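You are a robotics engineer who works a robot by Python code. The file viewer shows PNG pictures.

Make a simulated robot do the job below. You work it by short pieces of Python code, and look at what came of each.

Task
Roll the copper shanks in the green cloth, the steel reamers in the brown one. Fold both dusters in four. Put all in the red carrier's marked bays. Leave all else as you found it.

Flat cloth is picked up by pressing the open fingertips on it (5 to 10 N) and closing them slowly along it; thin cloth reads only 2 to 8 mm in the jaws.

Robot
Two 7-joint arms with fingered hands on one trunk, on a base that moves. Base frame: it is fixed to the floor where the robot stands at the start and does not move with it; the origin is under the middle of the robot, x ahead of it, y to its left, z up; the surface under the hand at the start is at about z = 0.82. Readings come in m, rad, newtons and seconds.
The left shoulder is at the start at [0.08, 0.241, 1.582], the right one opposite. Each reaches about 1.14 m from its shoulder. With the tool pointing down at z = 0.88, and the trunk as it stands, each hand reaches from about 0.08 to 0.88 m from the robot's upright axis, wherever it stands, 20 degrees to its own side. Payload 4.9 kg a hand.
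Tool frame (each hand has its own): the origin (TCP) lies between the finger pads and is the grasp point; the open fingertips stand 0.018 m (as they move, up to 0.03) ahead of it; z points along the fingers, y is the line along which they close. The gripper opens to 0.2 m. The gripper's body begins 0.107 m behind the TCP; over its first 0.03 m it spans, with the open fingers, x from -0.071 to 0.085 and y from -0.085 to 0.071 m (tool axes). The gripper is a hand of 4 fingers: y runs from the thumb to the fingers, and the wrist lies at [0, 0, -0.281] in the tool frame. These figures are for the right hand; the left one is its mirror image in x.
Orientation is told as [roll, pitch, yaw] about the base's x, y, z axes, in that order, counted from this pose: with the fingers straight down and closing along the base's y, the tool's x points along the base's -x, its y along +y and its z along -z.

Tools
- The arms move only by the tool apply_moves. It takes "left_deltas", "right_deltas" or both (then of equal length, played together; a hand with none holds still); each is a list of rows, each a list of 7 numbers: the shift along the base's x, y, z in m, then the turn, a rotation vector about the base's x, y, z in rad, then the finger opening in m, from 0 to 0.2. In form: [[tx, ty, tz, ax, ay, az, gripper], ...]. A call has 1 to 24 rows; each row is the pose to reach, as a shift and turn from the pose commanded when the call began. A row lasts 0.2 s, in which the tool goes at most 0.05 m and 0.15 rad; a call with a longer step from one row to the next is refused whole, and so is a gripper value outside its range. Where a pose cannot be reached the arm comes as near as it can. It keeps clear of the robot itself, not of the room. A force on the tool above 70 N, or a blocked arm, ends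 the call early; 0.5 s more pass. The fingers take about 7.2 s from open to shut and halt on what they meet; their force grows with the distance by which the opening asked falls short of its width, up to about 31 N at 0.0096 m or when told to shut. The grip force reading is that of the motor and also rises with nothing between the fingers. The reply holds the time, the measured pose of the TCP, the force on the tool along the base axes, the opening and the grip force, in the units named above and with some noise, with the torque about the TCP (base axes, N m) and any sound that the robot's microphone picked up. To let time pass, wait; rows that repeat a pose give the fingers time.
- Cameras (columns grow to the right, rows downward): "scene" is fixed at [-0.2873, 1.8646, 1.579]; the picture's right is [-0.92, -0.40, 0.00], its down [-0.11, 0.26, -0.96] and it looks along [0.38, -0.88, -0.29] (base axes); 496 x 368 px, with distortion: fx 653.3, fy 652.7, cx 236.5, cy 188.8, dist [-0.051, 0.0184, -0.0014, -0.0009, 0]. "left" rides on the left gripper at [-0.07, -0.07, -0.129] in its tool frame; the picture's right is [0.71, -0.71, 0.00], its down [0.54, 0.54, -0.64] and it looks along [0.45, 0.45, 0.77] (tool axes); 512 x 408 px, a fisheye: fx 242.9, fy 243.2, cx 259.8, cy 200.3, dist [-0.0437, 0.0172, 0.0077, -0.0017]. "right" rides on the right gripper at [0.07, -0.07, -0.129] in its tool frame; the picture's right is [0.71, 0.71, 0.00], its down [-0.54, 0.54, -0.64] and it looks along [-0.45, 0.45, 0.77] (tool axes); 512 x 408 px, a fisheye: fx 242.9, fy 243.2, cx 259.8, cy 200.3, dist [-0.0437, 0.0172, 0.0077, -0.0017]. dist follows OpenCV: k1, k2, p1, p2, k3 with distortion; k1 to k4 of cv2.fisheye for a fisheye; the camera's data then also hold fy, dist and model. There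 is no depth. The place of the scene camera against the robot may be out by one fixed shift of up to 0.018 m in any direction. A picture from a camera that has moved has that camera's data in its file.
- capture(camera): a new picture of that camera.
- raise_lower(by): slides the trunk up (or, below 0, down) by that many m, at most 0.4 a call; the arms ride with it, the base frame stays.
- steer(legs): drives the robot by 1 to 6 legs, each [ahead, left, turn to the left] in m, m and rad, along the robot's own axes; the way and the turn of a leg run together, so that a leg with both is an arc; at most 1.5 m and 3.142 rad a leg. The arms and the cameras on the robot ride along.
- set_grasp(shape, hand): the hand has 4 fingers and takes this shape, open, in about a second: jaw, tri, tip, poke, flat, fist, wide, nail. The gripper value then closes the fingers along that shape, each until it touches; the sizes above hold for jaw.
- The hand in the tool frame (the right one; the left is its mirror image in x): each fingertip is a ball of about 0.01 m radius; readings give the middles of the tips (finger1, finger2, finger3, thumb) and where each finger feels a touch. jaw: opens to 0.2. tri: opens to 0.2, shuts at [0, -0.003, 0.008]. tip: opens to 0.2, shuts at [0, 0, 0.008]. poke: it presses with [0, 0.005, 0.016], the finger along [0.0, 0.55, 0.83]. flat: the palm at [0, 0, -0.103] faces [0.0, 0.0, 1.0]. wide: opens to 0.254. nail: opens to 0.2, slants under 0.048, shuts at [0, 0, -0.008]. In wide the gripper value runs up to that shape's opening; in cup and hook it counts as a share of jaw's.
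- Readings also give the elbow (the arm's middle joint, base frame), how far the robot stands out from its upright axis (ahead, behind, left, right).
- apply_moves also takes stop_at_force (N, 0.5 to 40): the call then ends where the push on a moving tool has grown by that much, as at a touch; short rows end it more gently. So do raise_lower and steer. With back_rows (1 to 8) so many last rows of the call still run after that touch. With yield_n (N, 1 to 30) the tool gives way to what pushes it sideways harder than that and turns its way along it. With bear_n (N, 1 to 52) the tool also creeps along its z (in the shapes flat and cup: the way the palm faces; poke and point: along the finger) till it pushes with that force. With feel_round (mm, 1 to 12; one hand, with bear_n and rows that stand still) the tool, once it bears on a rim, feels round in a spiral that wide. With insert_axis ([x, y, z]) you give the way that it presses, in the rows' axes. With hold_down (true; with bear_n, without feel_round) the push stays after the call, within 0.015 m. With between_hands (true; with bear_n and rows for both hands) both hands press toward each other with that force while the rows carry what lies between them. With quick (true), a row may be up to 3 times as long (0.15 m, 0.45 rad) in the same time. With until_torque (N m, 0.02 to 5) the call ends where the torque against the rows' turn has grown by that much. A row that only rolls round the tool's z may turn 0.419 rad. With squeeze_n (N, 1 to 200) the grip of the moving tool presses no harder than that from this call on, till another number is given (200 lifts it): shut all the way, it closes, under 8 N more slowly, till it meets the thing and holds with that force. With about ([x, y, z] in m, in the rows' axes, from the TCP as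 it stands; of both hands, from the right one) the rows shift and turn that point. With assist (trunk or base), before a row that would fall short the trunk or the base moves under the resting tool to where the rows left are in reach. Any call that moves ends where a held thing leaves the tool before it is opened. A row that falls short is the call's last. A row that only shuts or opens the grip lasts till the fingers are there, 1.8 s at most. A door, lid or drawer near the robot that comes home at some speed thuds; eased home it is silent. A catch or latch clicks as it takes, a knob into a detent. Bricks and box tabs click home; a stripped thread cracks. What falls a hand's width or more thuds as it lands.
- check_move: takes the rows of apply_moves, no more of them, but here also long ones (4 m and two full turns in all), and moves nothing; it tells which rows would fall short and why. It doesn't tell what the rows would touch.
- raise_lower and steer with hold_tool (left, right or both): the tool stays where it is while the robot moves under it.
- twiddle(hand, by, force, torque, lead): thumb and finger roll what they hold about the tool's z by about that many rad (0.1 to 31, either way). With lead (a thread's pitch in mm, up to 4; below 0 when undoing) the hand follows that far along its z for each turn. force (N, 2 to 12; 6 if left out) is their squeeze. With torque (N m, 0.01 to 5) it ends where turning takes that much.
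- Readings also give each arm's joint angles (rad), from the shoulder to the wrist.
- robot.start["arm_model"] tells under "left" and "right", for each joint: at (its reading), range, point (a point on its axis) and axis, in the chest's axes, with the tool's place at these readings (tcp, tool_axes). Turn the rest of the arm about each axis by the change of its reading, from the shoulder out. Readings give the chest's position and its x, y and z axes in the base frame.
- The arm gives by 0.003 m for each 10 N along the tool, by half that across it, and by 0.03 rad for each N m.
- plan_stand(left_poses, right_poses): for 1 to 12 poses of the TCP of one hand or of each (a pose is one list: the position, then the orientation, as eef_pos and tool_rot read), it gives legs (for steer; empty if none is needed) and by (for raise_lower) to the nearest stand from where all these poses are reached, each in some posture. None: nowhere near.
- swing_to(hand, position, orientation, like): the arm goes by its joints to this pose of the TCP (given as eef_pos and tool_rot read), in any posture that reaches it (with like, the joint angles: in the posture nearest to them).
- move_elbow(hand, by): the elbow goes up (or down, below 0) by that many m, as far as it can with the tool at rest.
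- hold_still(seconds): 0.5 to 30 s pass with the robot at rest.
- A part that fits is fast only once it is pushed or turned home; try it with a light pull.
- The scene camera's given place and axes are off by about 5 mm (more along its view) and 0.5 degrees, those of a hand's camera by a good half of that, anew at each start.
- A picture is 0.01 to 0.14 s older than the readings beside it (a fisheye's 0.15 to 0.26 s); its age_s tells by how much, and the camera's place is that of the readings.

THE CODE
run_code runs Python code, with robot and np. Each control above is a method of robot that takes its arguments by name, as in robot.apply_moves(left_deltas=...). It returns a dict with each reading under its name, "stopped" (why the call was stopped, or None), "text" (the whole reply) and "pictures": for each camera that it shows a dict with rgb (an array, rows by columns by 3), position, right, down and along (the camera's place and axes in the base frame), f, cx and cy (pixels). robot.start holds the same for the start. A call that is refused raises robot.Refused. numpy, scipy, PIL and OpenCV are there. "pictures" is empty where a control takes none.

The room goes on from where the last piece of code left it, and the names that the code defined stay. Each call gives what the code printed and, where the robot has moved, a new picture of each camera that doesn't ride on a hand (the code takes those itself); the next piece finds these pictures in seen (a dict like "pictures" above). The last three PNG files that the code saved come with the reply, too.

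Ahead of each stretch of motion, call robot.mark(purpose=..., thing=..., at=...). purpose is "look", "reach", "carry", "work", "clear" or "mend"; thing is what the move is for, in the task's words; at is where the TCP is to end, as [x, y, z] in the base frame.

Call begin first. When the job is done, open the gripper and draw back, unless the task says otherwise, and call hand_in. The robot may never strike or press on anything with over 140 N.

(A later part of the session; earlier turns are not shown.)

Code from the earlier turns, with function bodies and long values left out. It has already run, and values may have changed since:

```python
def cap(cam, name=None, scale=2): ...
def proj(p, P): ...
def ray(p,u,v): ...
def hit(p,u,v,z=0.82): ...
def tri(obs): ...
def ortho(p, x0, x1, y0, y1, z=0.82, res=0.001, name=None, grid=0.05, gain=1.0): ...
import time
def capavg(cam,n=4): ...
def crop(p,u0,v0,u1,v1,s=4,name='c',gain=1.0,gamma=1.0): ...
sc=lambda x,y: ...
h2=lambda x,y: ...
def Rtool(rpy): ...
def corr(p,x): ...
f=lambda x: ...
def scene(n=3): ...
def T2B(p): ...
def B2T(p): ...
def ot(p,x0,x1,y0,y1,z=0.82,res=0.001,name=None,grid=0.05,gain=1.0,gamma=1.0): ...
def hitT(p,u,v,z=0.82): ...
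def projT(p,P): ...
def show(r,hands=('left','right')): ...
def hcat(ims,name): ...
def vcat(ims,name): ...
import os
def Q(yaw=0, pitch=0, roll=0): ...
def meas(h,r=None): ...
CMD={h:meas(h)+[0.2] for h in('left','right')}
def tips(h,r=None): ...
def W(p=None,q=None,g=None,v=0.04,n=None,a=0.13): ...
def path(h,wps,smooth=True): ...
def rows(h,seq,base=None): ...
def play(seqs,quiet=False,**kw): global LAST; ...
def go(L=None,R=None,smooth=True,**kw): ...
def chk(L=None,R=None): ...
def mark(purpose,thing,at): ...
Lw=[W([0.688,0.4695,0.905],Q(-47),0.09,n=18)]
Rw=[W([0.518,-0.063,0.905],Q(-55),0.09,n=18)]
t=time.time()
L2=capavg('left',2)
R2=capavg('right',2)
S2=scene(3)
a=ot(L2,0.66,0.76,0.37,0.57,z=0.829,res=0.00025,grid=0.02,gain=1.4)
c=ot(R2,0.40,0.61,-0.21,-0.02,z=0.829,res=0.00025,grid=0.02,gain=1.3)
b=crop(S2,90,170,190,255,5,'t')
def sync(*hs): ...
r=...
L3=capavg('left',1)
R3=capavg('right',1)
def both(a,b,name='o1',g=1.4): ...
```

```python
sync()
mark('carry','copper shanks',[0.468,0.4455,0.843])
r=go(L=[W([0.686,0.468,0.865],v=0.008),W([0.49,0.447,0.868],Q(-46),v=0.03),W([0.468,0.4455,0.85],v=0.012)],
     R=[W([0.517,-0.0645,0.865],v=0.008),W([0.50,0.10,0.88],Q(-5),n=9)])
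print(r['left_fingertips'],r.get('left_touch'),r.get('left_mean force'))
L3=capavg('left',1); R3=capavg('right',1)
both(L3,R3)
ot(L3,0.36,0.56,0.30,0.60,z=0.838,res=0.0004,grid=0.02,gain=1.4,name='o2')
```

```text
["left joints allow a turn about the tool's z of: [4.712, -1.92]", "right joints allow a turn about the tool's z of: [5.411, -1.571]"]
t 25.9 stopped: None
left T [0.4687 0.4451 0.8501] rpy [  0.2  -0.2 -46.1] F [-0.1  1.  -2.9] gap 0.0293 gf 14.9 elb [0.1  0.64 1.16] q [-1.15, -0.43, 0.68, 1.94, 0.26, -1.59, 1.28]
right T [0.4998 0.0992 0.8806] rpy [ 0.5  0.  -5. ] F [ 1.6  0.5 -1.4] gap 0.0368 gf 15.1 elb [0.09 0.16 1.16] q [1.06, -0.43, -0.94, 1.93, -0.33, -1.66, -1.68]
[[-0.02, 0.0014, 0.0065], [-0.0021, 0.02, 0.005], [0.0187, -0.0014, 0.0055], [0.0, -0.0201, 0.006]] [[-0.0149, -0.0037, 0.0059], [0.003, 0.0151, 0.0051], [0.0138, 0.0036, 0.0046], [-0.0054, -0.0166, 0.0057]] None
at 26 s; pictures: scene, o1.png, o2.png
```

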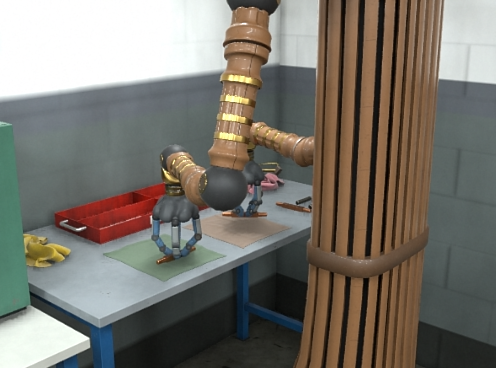

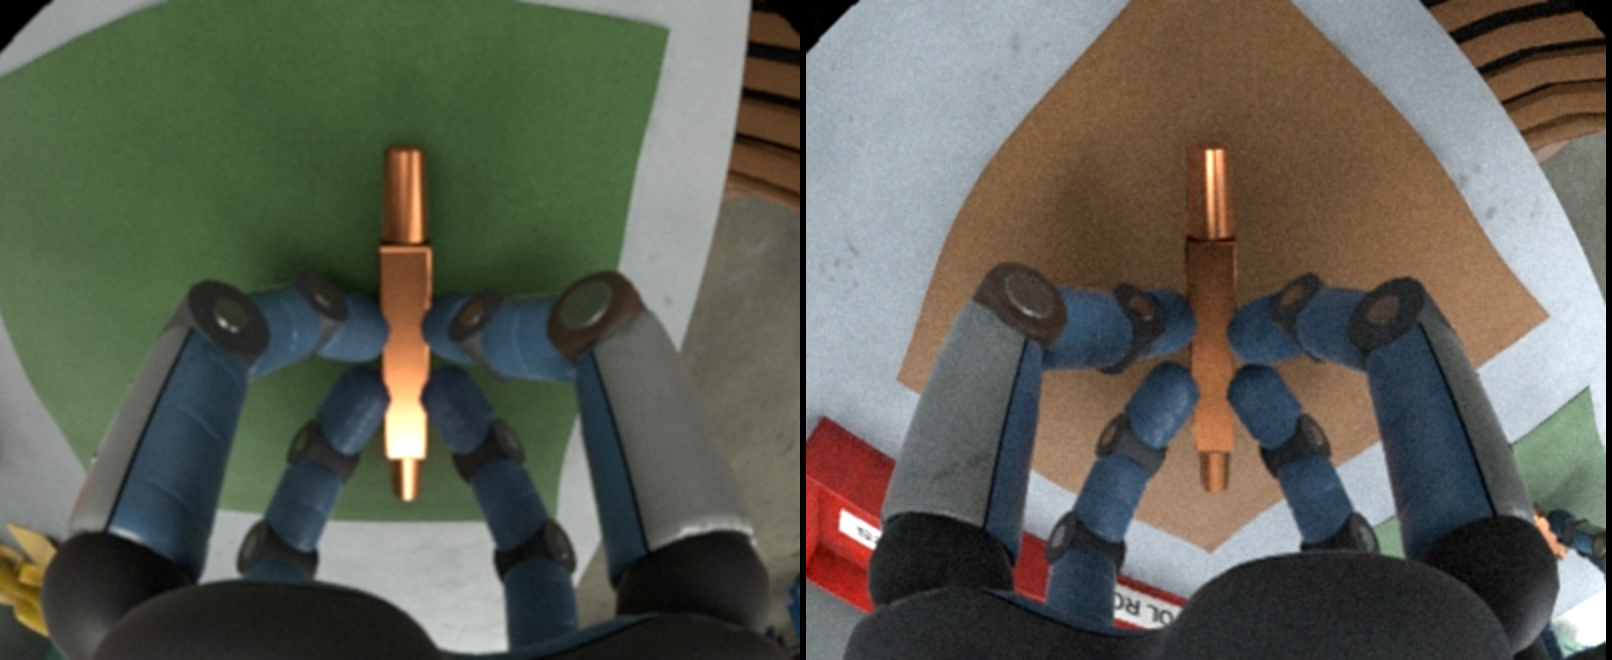

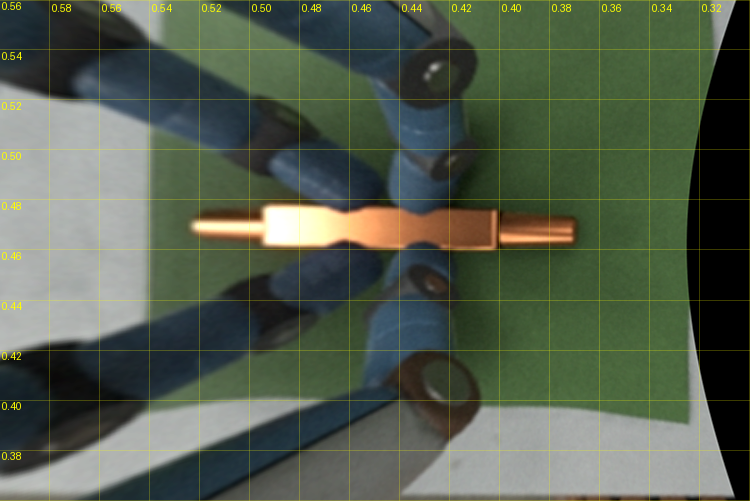

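```python
sync()
mark('carry','copper shanks',[0.4687,0.4455,0.8425])
r=go(L=[W([0.4687,0.4455,0.8428],v=0.004),W(g=0.05,n=2)],smooth=False)
L3=capavg('left',1)
Lw=[W([0.4687,0.4455,0.875],v=0.015),W([0.42,0.70,0.93],Q(-90),0.05)]
Rw=[W(n=3),W([0.50,0.40,0.885],Q(44,15),v=0.035),W([0.4914,0.4455,0.858],Q(44,20),v=0.015)]
chk(Lw,Rw)
mark('carry','copper shanks',[0.4914,0.4455,0.85])
r=go(Lw,Rw)
L4=capavg('left',1); R4=capavg('right',1)
both(L3,R4)
ot(R4,0.36,0.56,0.30,0.60,z=0.835,res=0.0004,grid=0.02,gain=1.4,name='o2')
```

```text
["left joints allow a turn about the tool's z of: [4.712, -1.92]"]
t 27.8 stopped: None
left T [0.4683 0.4453 0.8429] rpy [  0.2  -0.3 -46.1] F [-0.5  1.9 -0.6] gap 0.051 gf 0.0 elb [0.1  0.64 1.16] q [-1.15, -0.42, 0.68, 1.92, 0.26, -1.57, 1.28]
every row is in reach
left fingertips at the last pose, as now bent (base frame): [[0.602, 0.506, 0.922], [0.646, 0.529, 0.922], [0.623, 0.572, 0.922], [0.58, 0.549, 0.922]]
right fingertips at the last pose, as now bent (base frame): [[0.586, 0.269, 0.859], [0.593, 0.291, 0.859], [0.619, 0.282, 0.849], [0.611, 0.256, 0.849]]
["left joints allow a turn about the tool's z of: [3.491, -3.491]", "right joints allow a turn about the tool's z of: [5.236, -1.047]"]
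t 31.5 stopped: None
left T [0.42   0.7002 0.9302] rpy [  0.2  -0.1 -89.9] F [-0.7  0.9 -1.4] gap 0.051 gf 0.2 elb [0.02 0.81 1.29] q [-1.12, -0.92, 0.94, 2.09, 0.7, -1.46, 0.34]
right T [0.4921 0.4459 0.858 ] rpy [14.  14.3 45.8] F [-0.8 -1.8 -2.8] gap 0.0365 gf 15.1 elb [0.22 0.28 1.23] q [1.73, -0.65, -1.89, 1.11, -0.5, -1.71, -1.97]
at 31 s; pictures: scene, o1.png, o2.png
```

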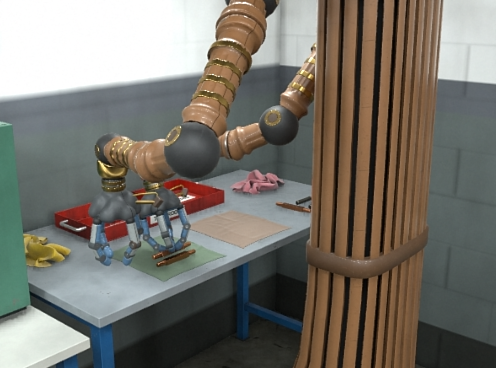

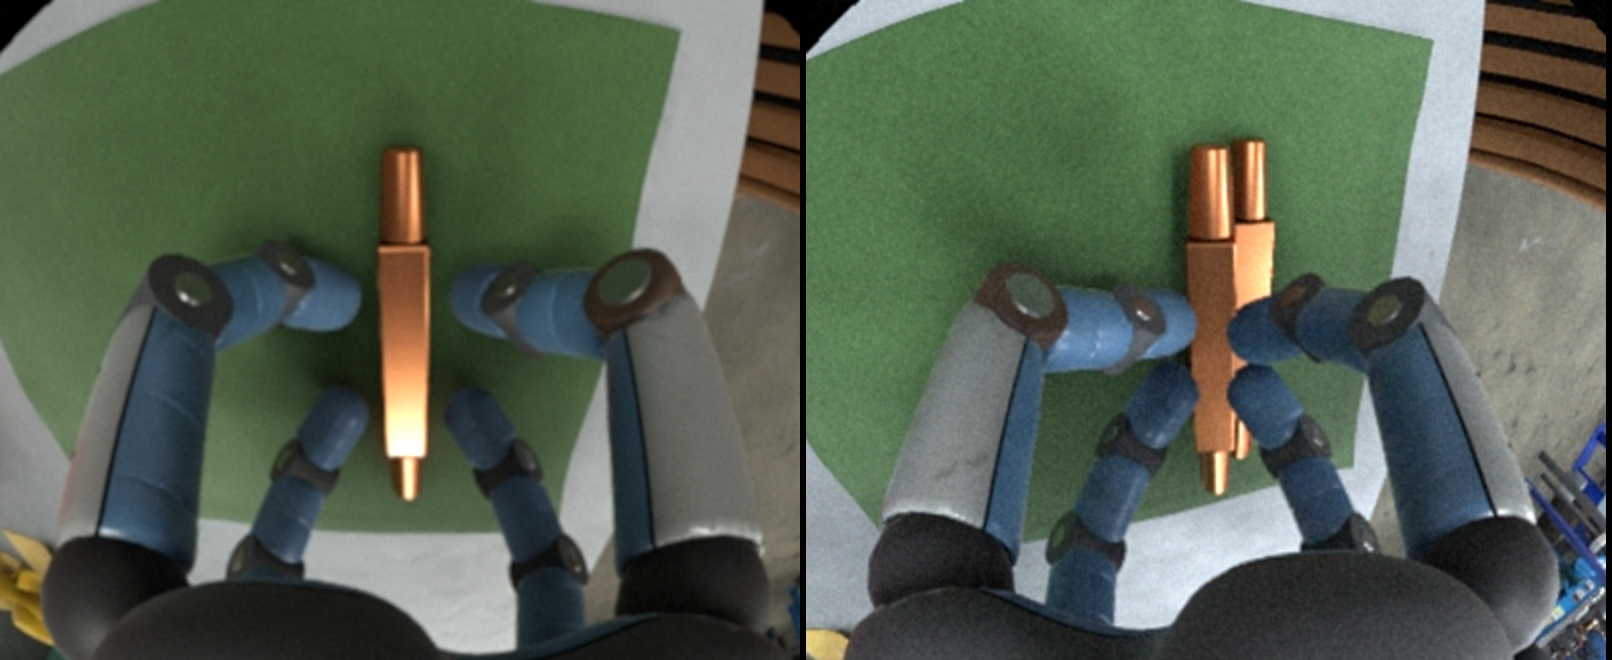

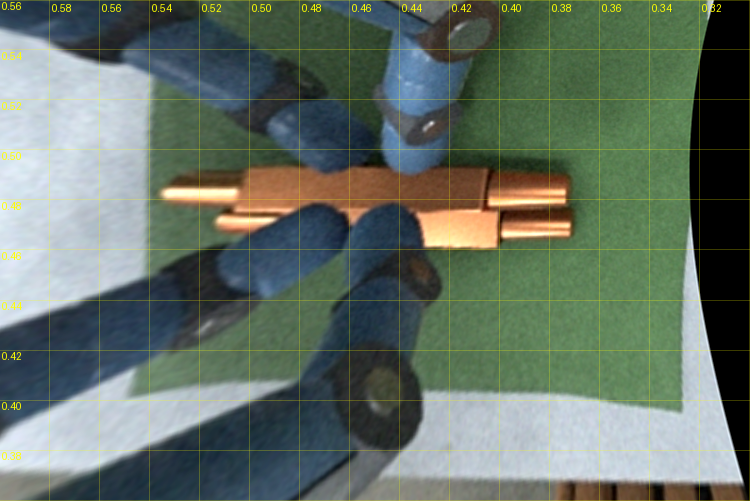

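```python
sync('right')
mark('carry','copper shanks',[0.4921,0.4455,0.8495])
r=go(R=[W([0.4921,0.4455,0.8497],v=0.004),W(g=0.042,n=2)],smooth=False)
R3=capavg('right',1)
mark('reach','copper shanks',[0.494,-0.167,0.85])
r=go(R=[W([0.498,0.4455,0.88],g=0.045,v=0.015),W([0.494,-0.15,0.89],Q(-42.6),0.05,v=0.045),W([0.494,-0.167,0.86],v=0.015)])
R4=capavg('right',1); L4=capavg('left',1)
both(R3,R4)
hcat([ot(R4,0.40,0.61,-0.26,-0.10,z=0.832,res=0.0004,grid=0.02,gain=1.3),ot(R3,0.36,0.56,0.30,0.60,z=0.835,res=0.0004,grid=0.02,gain=1.4)],'o2')
```

```text
["right joints allow a turn about the tool's z of: [5.236, -1.047]"]
t 33.4 stopped: None
right T [0.4919 0.4448 0.8491] rpy [14.  14.2 45.8] F [1.5 0.6 0.4] gap 0.0418 gf 0.0 elb [0.22 0.27 1.23] q [1.74, -0.65, -1.89, 1.09, -0.5, -1.69, -1.97]
["right joints allow a turn about the tool's z of: [4.712, -1.571]"]
t 37.8 stopped: None
right T [ 0.4937 -0.1684  0.8601] rpy [  0.1  -0.2 -42.6] F [-0.2  0.2  1.2] gap 0.0481 gf 0.1 elb [0.17 0.09 1.14] q [1.53, -0.25, -0.87, 1.83, -0.19, -1.66, -1.52]
at 38 s; pictures: scene, o1.png, o2.png
```

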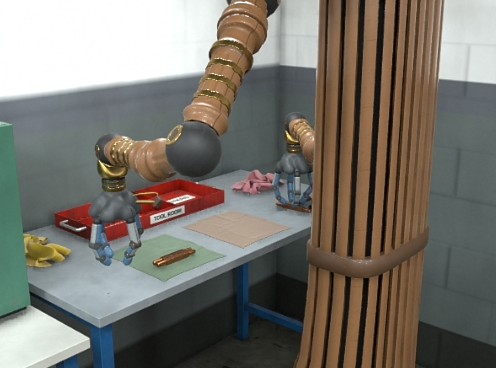

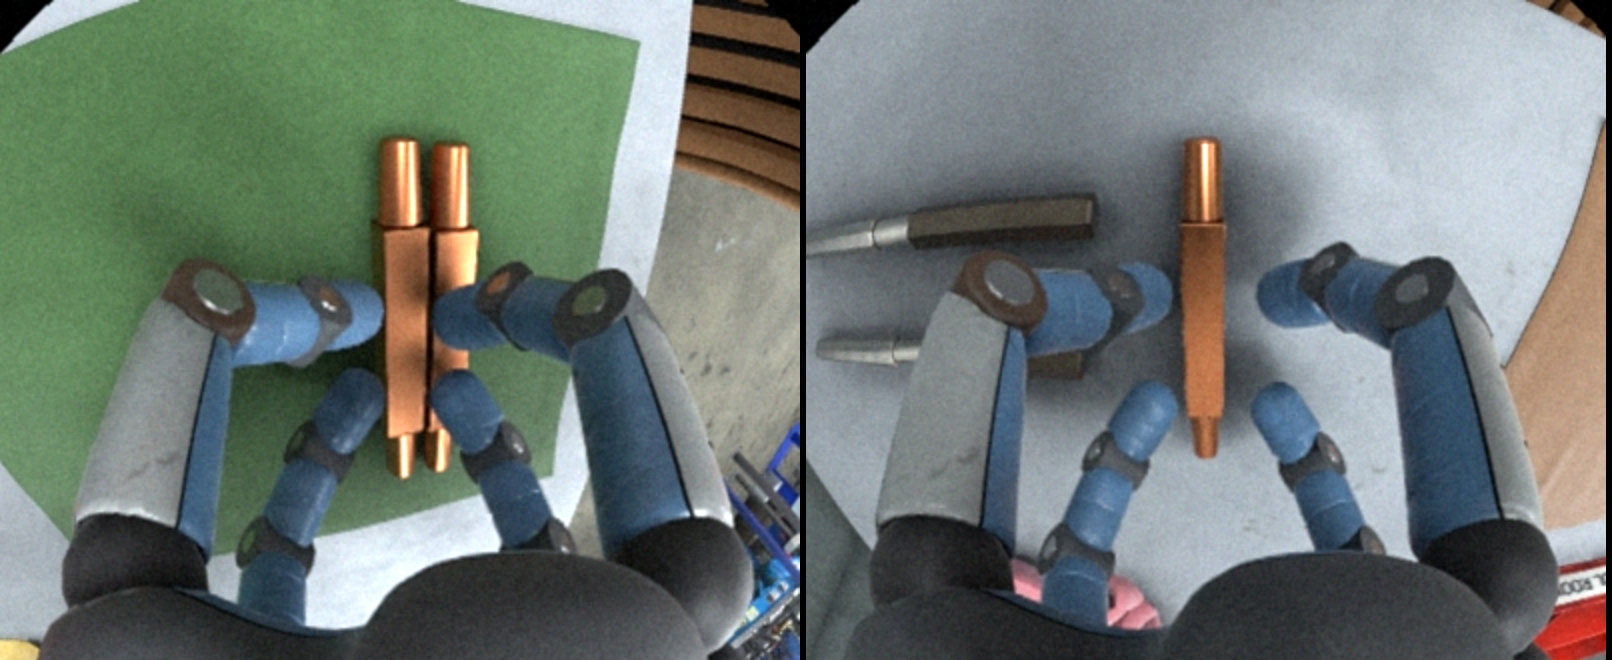

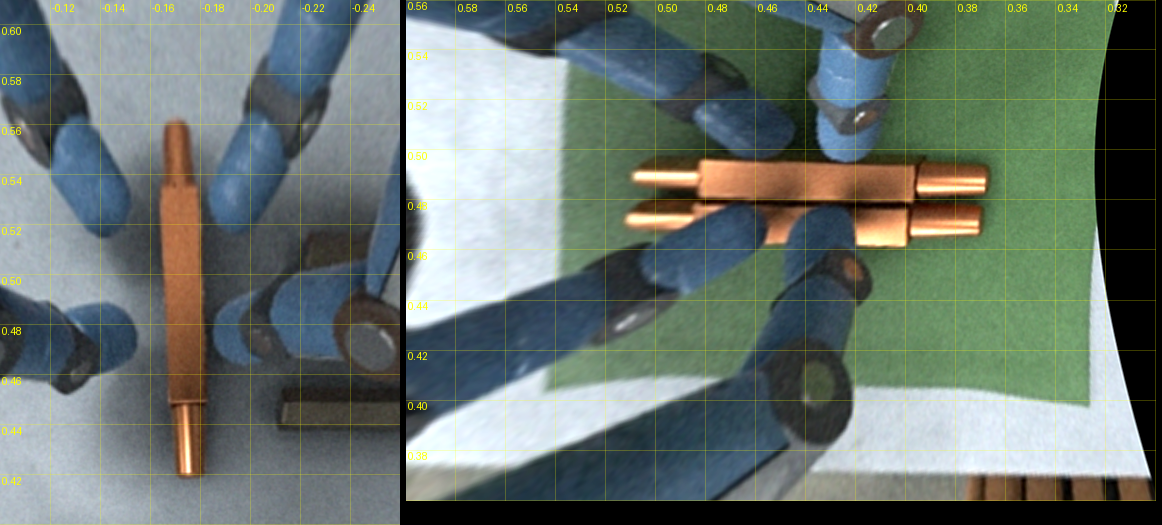

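```python
sync('right')
mark('reach','copper shanks',[0.493,-0.1715,0.84])
r=go(R=[W([0.493,-0.1715,0.8402],Q(-43.2),0.046,v=0.007)])
r=go(R=[W(g=0.01,n=3),W(n=1)],smooth=False)
print(r.get('right_touch'))
if r['right_grip_force']>10:
    mark('carry','copper shanks',[0.5085,0.4455,0.8495])
    r=go(R=[W([0.493,-0.1715,0.87],v=0.01),W([0.515,0.40,0.885],Q(44,15),v=0.04),W([0.5085,0.4455,0.858],Q(44,20),v=0.015)])
    R4=capavg('right',1)
    hcat([crop(R4,56,0,456,330,2,'o1',1.4),ot(R4,0.36,0.56,0.30,0.60,z=0.835,res=0.0004,grid=0.02,gain=1.4)],'o1')
```

```text
["right joints allow a turn about the tool's z of: [4.538, -1.571]"]
t 38.9 stopped: None
right T [ 0.4927 -0.1714  0.8405] rpy [  0.   -0.2 -43.2] F [0.  0.  1.4] gap 0.0461 gf 0.0 elb [0.17 0.09 1.14] q [1.53, -0.24, -0.86, 1.78, -0.18, -1.62, -1.51]
["right joints allow a turn about the tool's z of: [4.538, -1.571]"]
t 41.0 stopped: None
right T [ 0.493  -0.1711  0.8399] rpy [  0.   -0.3 -43.2] F [ 0.2 -0.3  1.5] gap 0.0342 gf 15.0 elb [0.17 0.09 1.14] q [1.53, -0.24, -0.86, 1.78, -0.18, -1.62, -1.51]
[[0.0145, -0.002, 0.0039], [-0.0017, 0.0133, 0.0045], [-0.0134, 0.0016, 0.0041], [0.0047, -0.016, 0.0053]]
["right joints allow a turn about the tool's z of: [5.236, -1.047]"]
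t 45.9 stopped: None
right T [0.5085 0.4465 0.8581] rpy [14.2 14.3 45.9] F [-0.1 -1.  -1.7] gap 0.0339 gf 14.8 elb [0.24 0.28 1.24] q [1.78, -0.68, -1.9, 1.06, -0.53, -1.69, -1.99]
at 46 s; pictures: scene, o1.png
```

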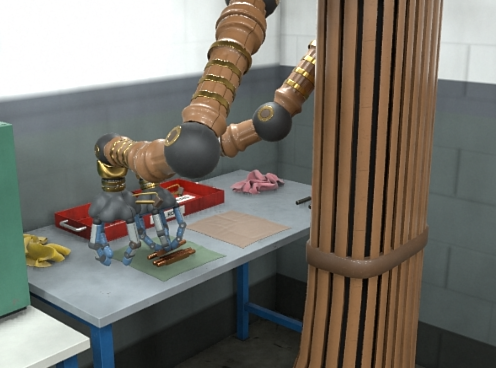

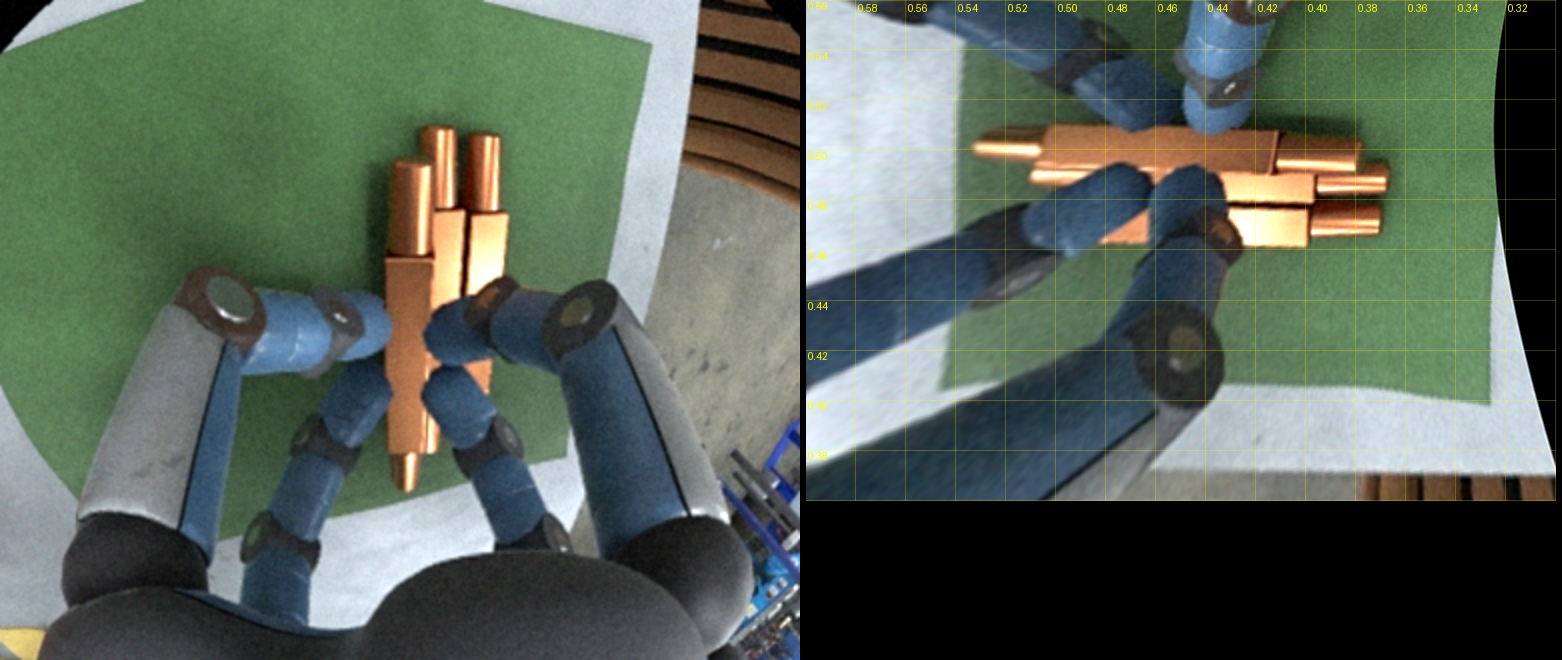

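```python
sync('right')
r=go(R=[W([0.5085,0.4425,0.8497],v=0.004),W(g=0.042,n=2)],smooth=False)
mark('clear','copper shanks',[0.47,0.15,0.95])
r=go(R=[W([0.514,0.44,0.88],g=0.05,v=0.015),W([0.47,0.15,0.95],Q(45),0.11,n=10)])
mark('reach','green cloth',[0.415,0.4455,0.86])
r=robot.set_grasp(shape='tip',hand='left'); LAST=r; CMD['left'][2]=r['left_finger_gap']
print(r['left_fingertips'],r['left_finger_gap'],r['clock'])
R4=capavg('right',1); L4=capavg('left',1)
both(L4,R4)
ot(R4,0.36,0.70,0.28,0.62,z=0.825,res=0.0005,grid=0.05,gain=1.4,name='o2')
```

```text
["right joints allow a turn about the tool's z of: [5.236, -1.047]"]
t 48.0 stopped: None
right T [0.5088 0.4421 0.8496] rpy [14.3 14.2 45.9] F [-0.7  1.9 -0.2] gap 0.0426 gf 0.0 elb [0.24 0.28 1.24] q [1.79, -0.67, -1.89, 1.04, -0.53, -1.67, -2.0]
["right joints allow a turn about the tool's z of: [6.109, 0.0]"]
t 52.3 stopped: None
right T [0.4701 0.1488 0.9503] rpy [ 0.  -0.2 45. ] F [0.5 1.4 0. ] gap 0.1099 gf 0.2 elb [0.07 0.28 1.23] q [1.21, -0.71, -1.02, 2.1, -0.59, -1.66, -2.73]
[[-0.1413, 0.0006, -0.0104], [0.0003, 0.1076, 0.0077], [0.1417, -0.0002, -0.0101], [0.0, -0.1093, 0.0083]] 0.1902 53.2
at 53 s; pictures: scene, o1.png, o2.png
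```

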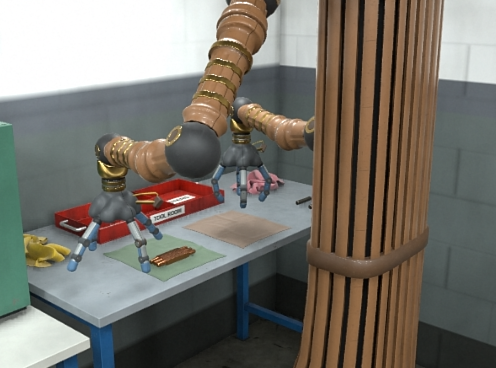

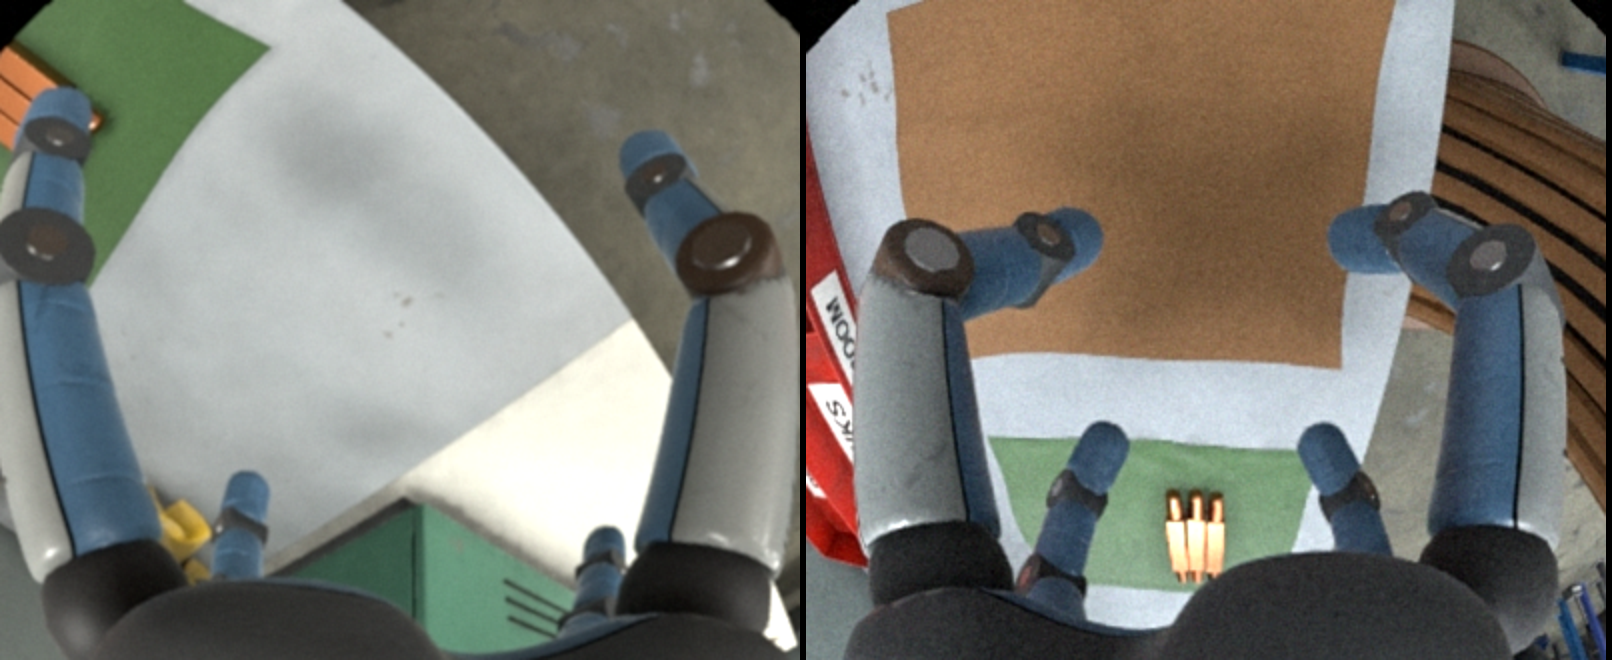

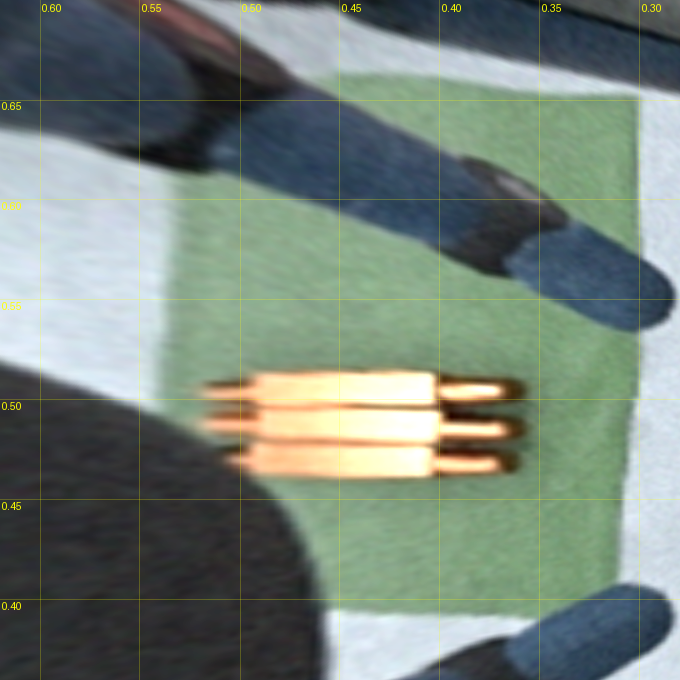

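```python
sync('left')
robot.mark(purpose='reach',thing='green cloth',at=T2B([0.419,0.4455,0.848]).tolist())
r=go(L=[W([0.419,0.46,0.885],Q(-91),0.08,n=17),W([0.419,0.4455,0.85],g=0.028,n=9)],squeeze_n=200)
print(tips('left').round(4))
L4=capavg('left',1); R4=capavg('right',1)
both(L4,R4)
ot(L4,0.34,0.56,0.30,0.60,z=0.822,res=0.0004,grid=0.02,gain=1.4,name='o2')
```

```text
["left joints allow a turn about the tool's z of: [4.189, -2.967]"]
["left joints allow a turn about the tool's z of: [4.189, -2.793]"]
t 59.5 stopped: None
left T [0.4189 0.4458 0.8497] rpy [  0.1  -0.1 -90.9] F [-1.2  1.7  0.4] gap 0.0275 gf 0.1 elb [0.1  0.7  1.19] q [-1.27, -0.58, 0.62, 2.02, 0.33, -1.52, 0.7]
[[0.4169 0.3026 0.8603]
 [0.4422 0.4456 0.8417]
 [0.4213 0.5925 0.8637]
 [0.3956 0.4462 0.8411]]
at 60 s; pictures: scene, o1.png, o2.png
```

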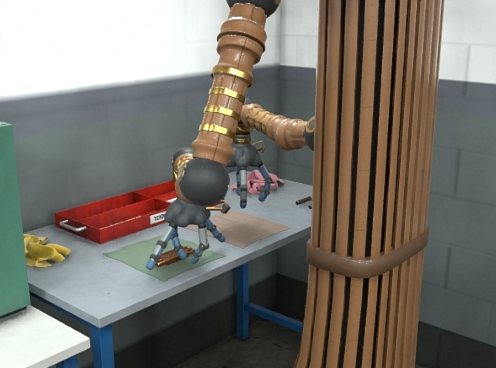

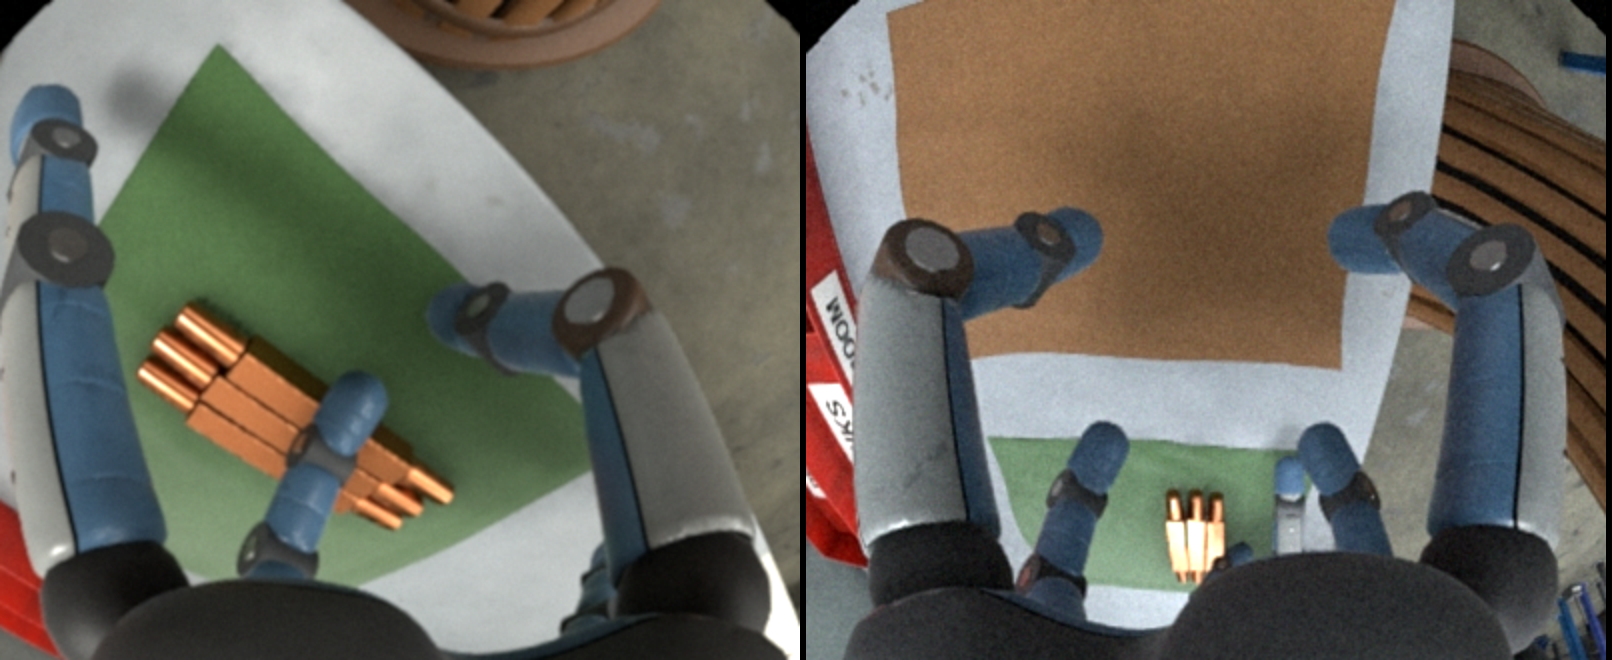

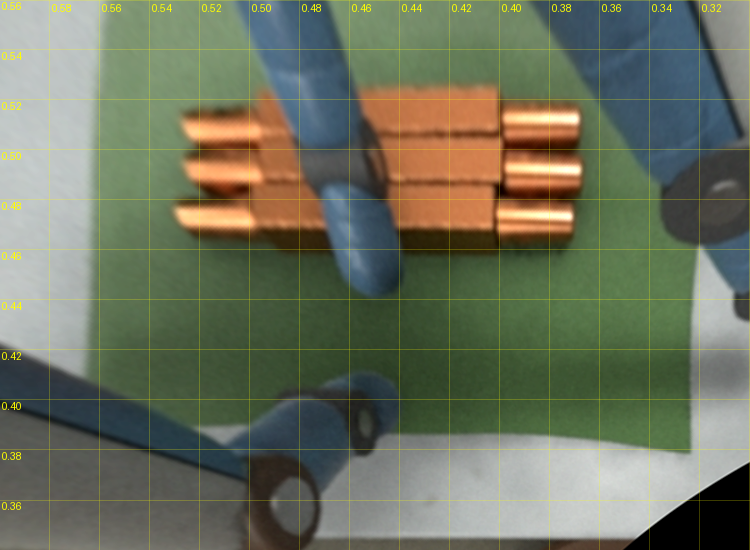

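```python
sync('left')
mark('reach','green cloth',[0.429,0.4455,0.84])
r=go(L=[W([0.417,0.4458,0.842],v=0.004)],smooth=False,quiet=True)
r=go(L=[W(n=5)],bear_n=7,smooth=False)
print(tips('left').round(4),r.get('left_touch'))
p=CMD['left'][0]
r=go(L=[W(p+[0.012,0,0],g=0.0,n=7),W(n=3)],bear_n=7,smooth=False)
print(tips('left').round(4),r.get('left_touch'))
L4=capavg('left',1); R4=capavg('right',1)
hcat([crop(L4,56,0,456,330,2,'o1',1.6),crop(R4,180,200,380,330,4,'o1',1.3)],'o1')
```

```text
["left joints allow a turn about the tool's z of: [4.189, -2.793]"]
["left joints allow a turn about the tool's z of: [4.189, -2.793]"]
t 61.8 stopped: None
left T [0.4168 0.4452 0.8396] rpy [ -0.1  -0.1 -90.9] F [-1.   0.7  6.5] gap 0.0293 gf 0.0 elb [0.1  0.7  1.19] q [-1.26, -0.58, 0.61, 1.99, 0.32, -1.5, 0.7]
[[0.4138 0.3001 0.8516]
 [0.4392 0.445  0.8321]
 [0.4196 0.5909 0.8518]
 [0.3942 0.4452 0.8317]] [None, [-0.0003, 0.0444, 0.0025], None, None]
["left joints allow a turn about the tool's z of: [4.189, -2.793]", 'stopped in row 3 (left hand): the held thing left the tool; the commanded pose is now the measured one']
t 62.9 stopped: stopped in row 3 (left hand): the held thing left the tool; the commanded pose is now the measured one
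left T [0.4194 0.4457 0.8372] rpy [  0.1  -0.1 -90.9] F [-0.2  0.3 -0.8] gap 0.0122 gf 31.1 elb [0.1  0.7  1.19] q [-1.26, -0.58, 0.62, 1.98, 0.32, -1.5, 0.69]
[[0.4173 0.306  0.8458]
 [0.4295 0.4459 0.8348]
 [0.4215 0.5861 0.8447]
 [0.4074 0.4465 0.8333]] None
at 63 s; pictures: scene, o1.png
```

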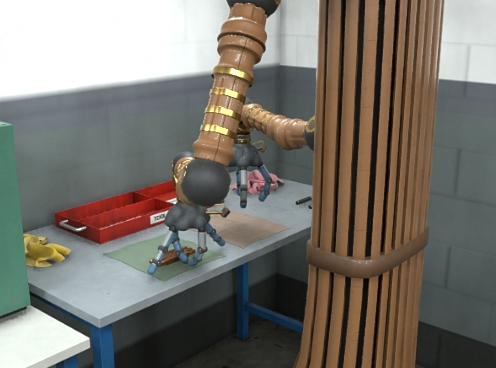

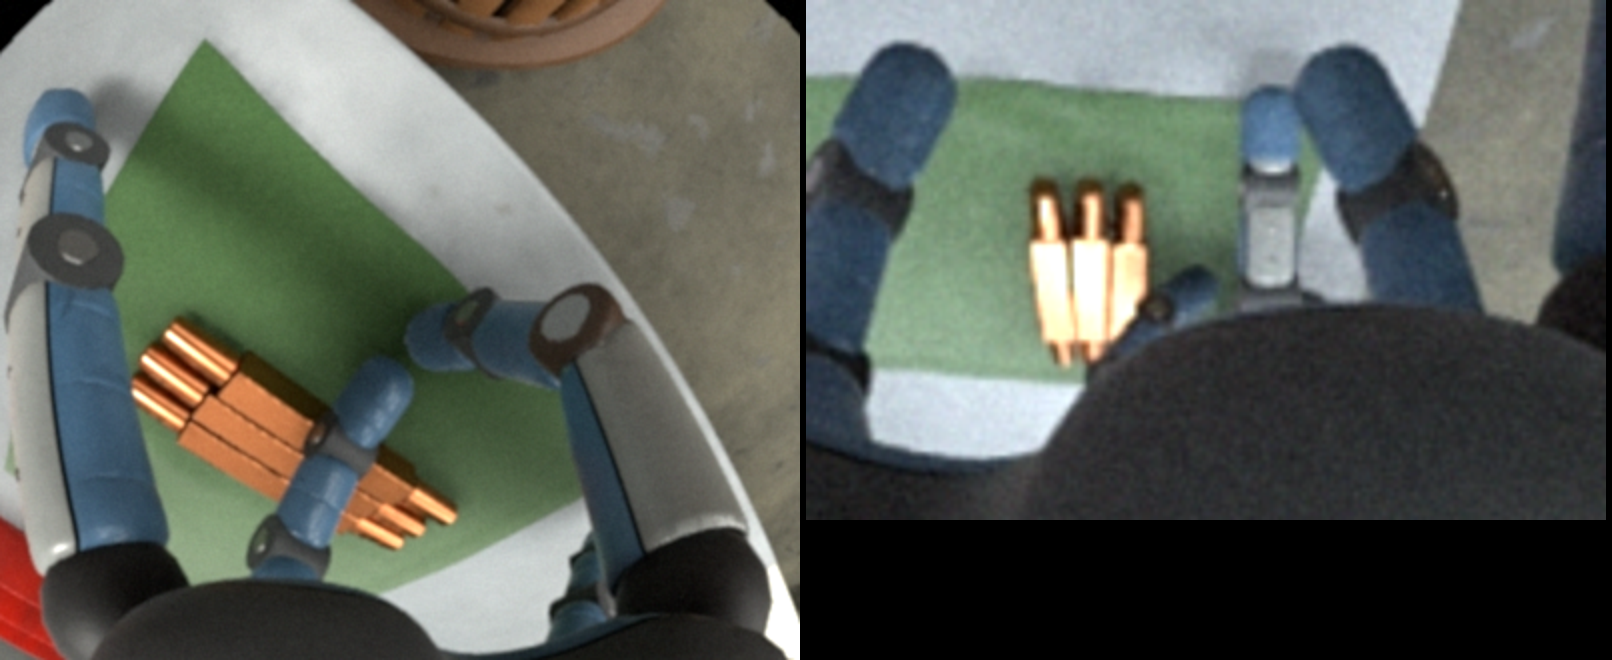

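```python
print(r['text'])
L4=capavg('left',4); S4=scene(4)
hcat([crop(L4,190,100,370,260,5,'o1',2.0),crop(S4,130,215,230,290,7,'o1',1.0)],'o1')
ot(L4,0.34,0.56,0.30,0.60,z=0.822,res=0.0004,grid=0.02,gain=1.6,name='o2')
```

```text
clock: 62.9
left_eef_pos: [0.5351, 0.2971, 0.8372]
left_tool_rot: [0.002, -0.002, -1.895]
left_wrist_force: [-0.1, 0.3, -0.8]
left_ft_torque: [-0.11, -0.09, -0.1]
left_finger_gap: 0.0122
left_grip_force: 31.1
left_shape: tip
left_fingertips: [[-0.1398, 0.0, -0.0083], [0.0003, 0.0101, 0.0024], [0.1404, -0.0001, -0.0078], [0.0006, -0.0121, 0.0039]]
left_joint angles: [-1.264, -0.576, 0.616, 1.983, 0.319, -1.496, 0.689]
left_elbow: [0.306, 0.637, 1.188]
right_eef_pos: [0.4933, -0.0002, 0.9504]
right_tool_rot: [-0.003, -0.004, 0.477]
right_wrist_force: [0.8, 1.3, -1.1]
right_ft_torque: [-0.14, 0.22, -0.05]
right_finger_gap: 0.1099
right_grip_force: 0.1
right_shape: jaw
right_fingertips: [[0.0649, -0.0003, 0.0079], [0.0, 0.0653, 0.0077], [-0.065, -0.0005, 0.0083], [0.0002, -0.0642, 0.0081]]
right_joint angles: [1.203, -0.716, -1.025, 2.101, -0.593, -1.655, -2.728]
right_elbow: [0.153, 0.241, 1.23]
left joints allow a turn about the tool's z of: [4.189, -2.793]
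trunk travel left (down, up): [-0.599, 0.241]
robot x, y, heading: [0.1302, 0.2176, -0.309]
stands out: [0.49, 0.3, 0.54, 0.35]
chest position: [0.1342, 0.2181, 1.581]
chest axes: [[0.9523, -0.305, -0.0014], [0.305, 0.9523, -0.0016], [0.0018, 0.0011, 1.0]]
stopped in row 3 (left hand): the held thing left the tool; the commanded pose is now the measured one
at 63 s; pictures: o1.png, o2.png
```

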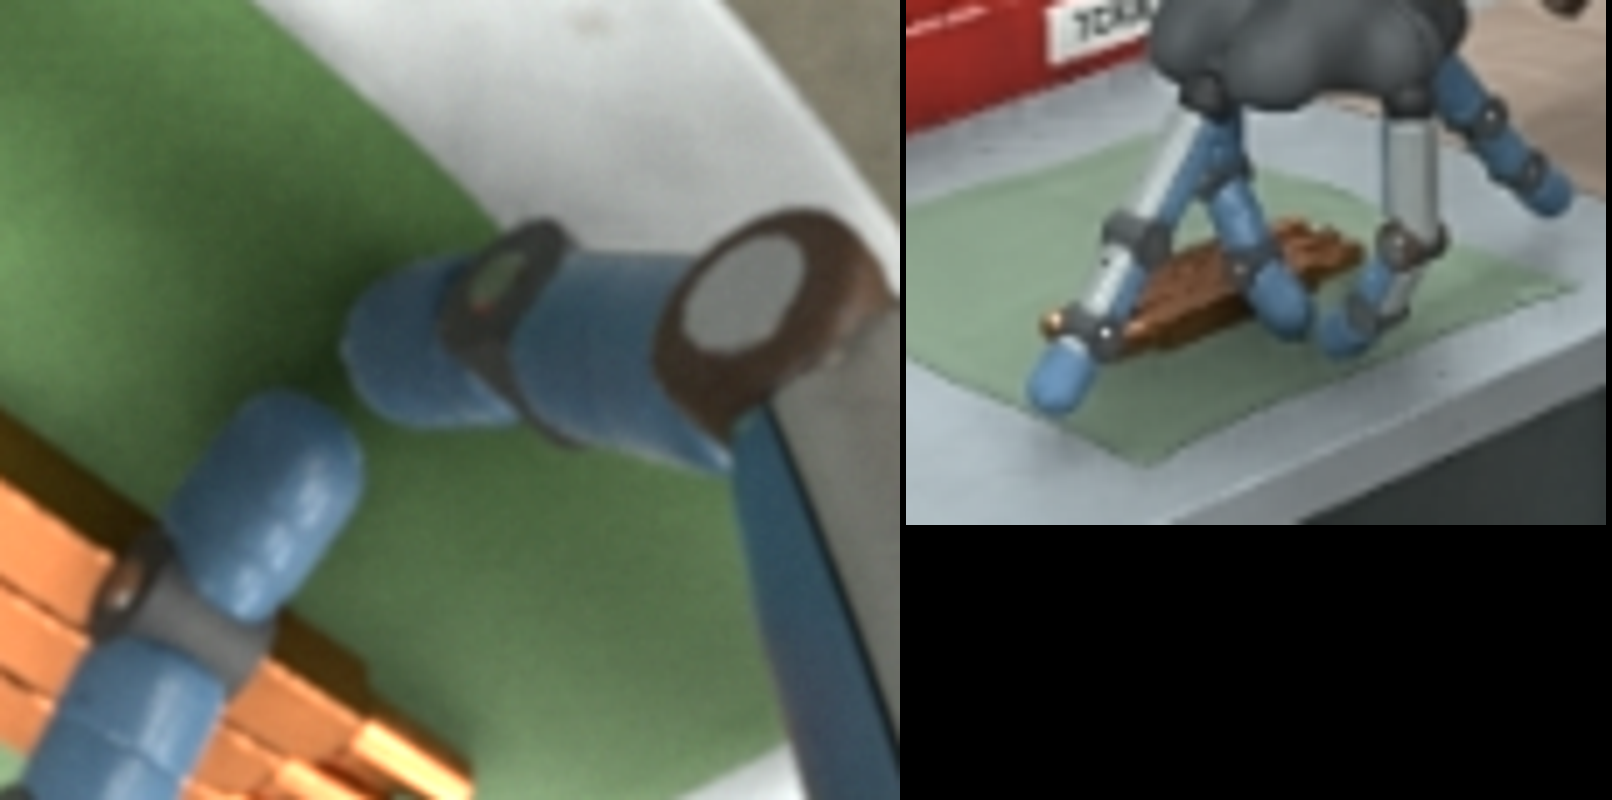

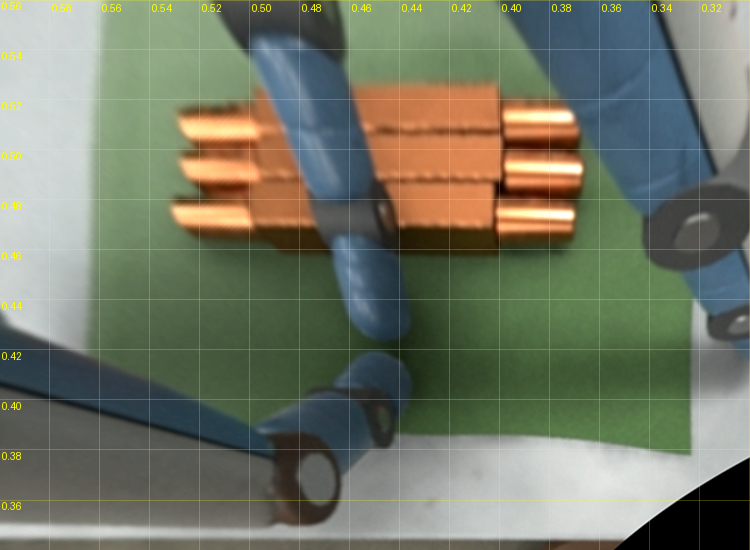

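```python
mark('mend','green cloth',[0.413,0.4455,0.84])
CMD['left'][2]=0.012
r=go(L=[W([0.415,0.4455,0.845],g=0.02,n=2),W([0.4125,0.4455,0.843],g=0.028,n=2)],smooth=False)
r=go(L=[W(n=6)],bear_n=8,smooth=False)
print(tips('left').round(4),r.get('left_touch'))
p=CMD['left'][0]
r=go(L=[W(p+[0.004,0,0],g=0.02,n=2),W(n=2)],bear_n=8,smooth=False)
print(tips('left').round(4),r.get('left_touch'))
L4=capavg('left',2); R4=capavg('right',1)
hcat([crop(L4,130,10,370,260,3,'o1',2.0),crop(R4,180,200,380,330,4,'o1',1.3)],'o1')
```

```text
["left joints allow a turn about the tool's z of: [4.189, -2.793]"]
t 64.2 stopped: None
left T [0.4132 0.4452 0.8429] rpy [  0.1  -0.1 -90.9] F [ 0.4  1.7 -1.1] gap 0.0275 gf 0.1 elb [0.09 0.7  1.19] q [-1.25, -0.59, 0.6, 2.01, 0.32, -1.5, 0.7]
["left joints allow a turn about the tool's z of: [4.189, -2.793]"]
t 65.5 stopped: None
left T [0.4136 0.445  0.8396] rpy [  0.   -0.1 -90.9] F [-1.2  0.7  8.7] gap 0.0284 gf 0.0 elb [0.09 0.7  1.19] q [-1.25, -0.58, 0.6, 2.0, 0.32, -1.5, 0.7]
[[0.4119 0.2994 0.8523]
 [0.4369 0.4449 0.8317]
 [0.4154 0.5911 0.852 ]
 [0.3899 0.4451 0.8316]] None
["left joints allow a turn about the tool's z of: [4.189, -2.793]", 'stopped in row 3 (left hand): the held thing left the tool; the commanded pose is now the measured one']
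t 66.6 stopped: stopped in row 3 (left hand): the held thing left the tool; the commanded pose is now the measured one
left T [0.4149 0.4455 0.8371] rpy [  0.1  -0.1 -90.9] F [-0.4 -0.  -1.1] gap 0.0128 gf 24.8 elb [0.09 0.7  1.19] q [-1.25, -0.58, 0.6, 1.99, 0.31, -1.49, 0.69]
[[0.4124 0.3066 0.8451]
 [0.42   0.4454 0.8374]
 [0.4174 0.5844 0.8433]
 [0.4041 0.4463 0.835 ]] None
at 67 s; pictures: scene, o1.png
```

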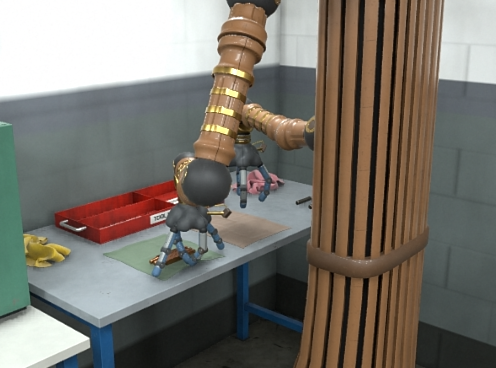

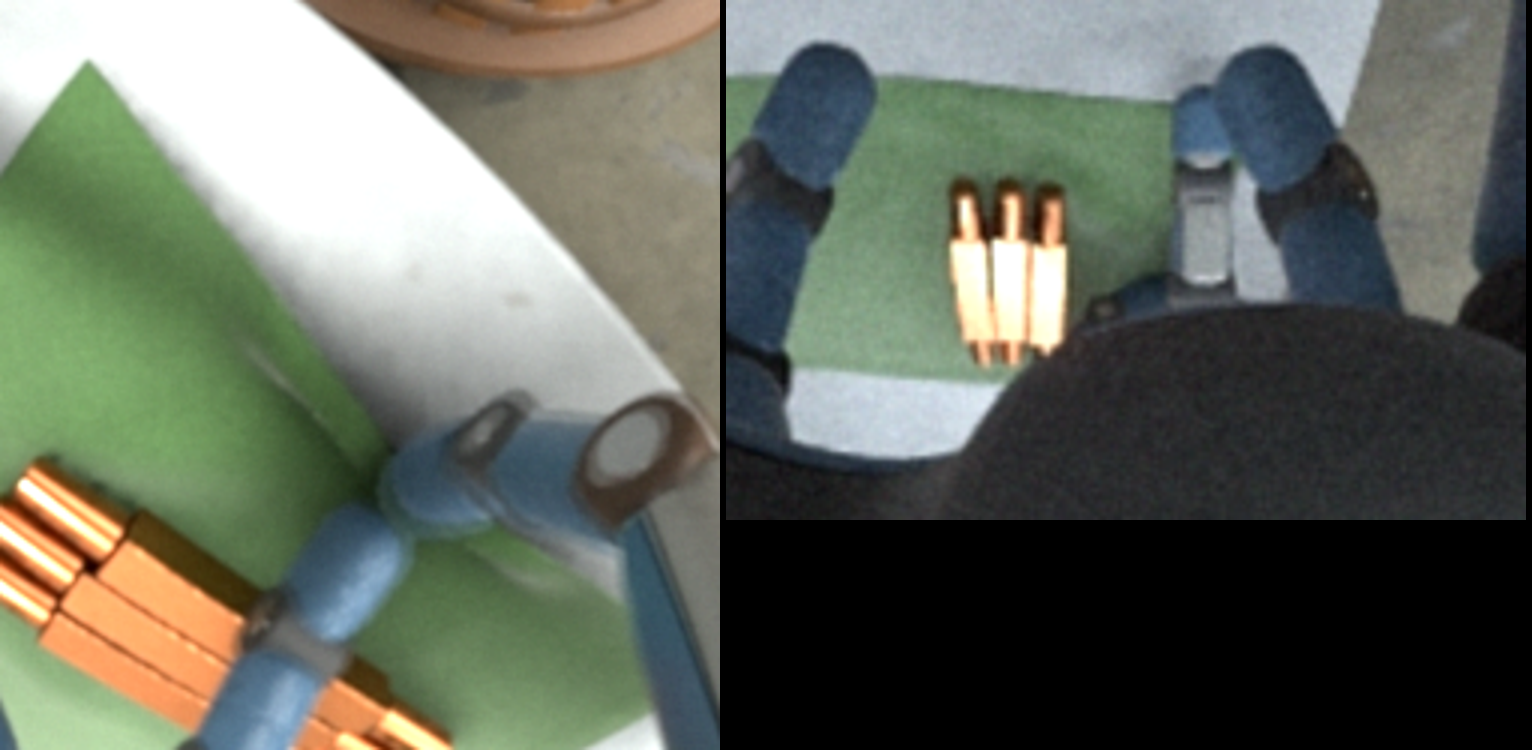

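```python
rr=robot.capture(camera='left'); print(rr['text'][:900])
L4=capavg('left',3); S4=scene(4)
hcat([crop(L4,190,100,370,260,5,'o1',2.0),crop(S4,130,215,230,290,7,'o1',1.0)],'o1')
```

```text
taken
at 68 s; pictures: o1.png
```

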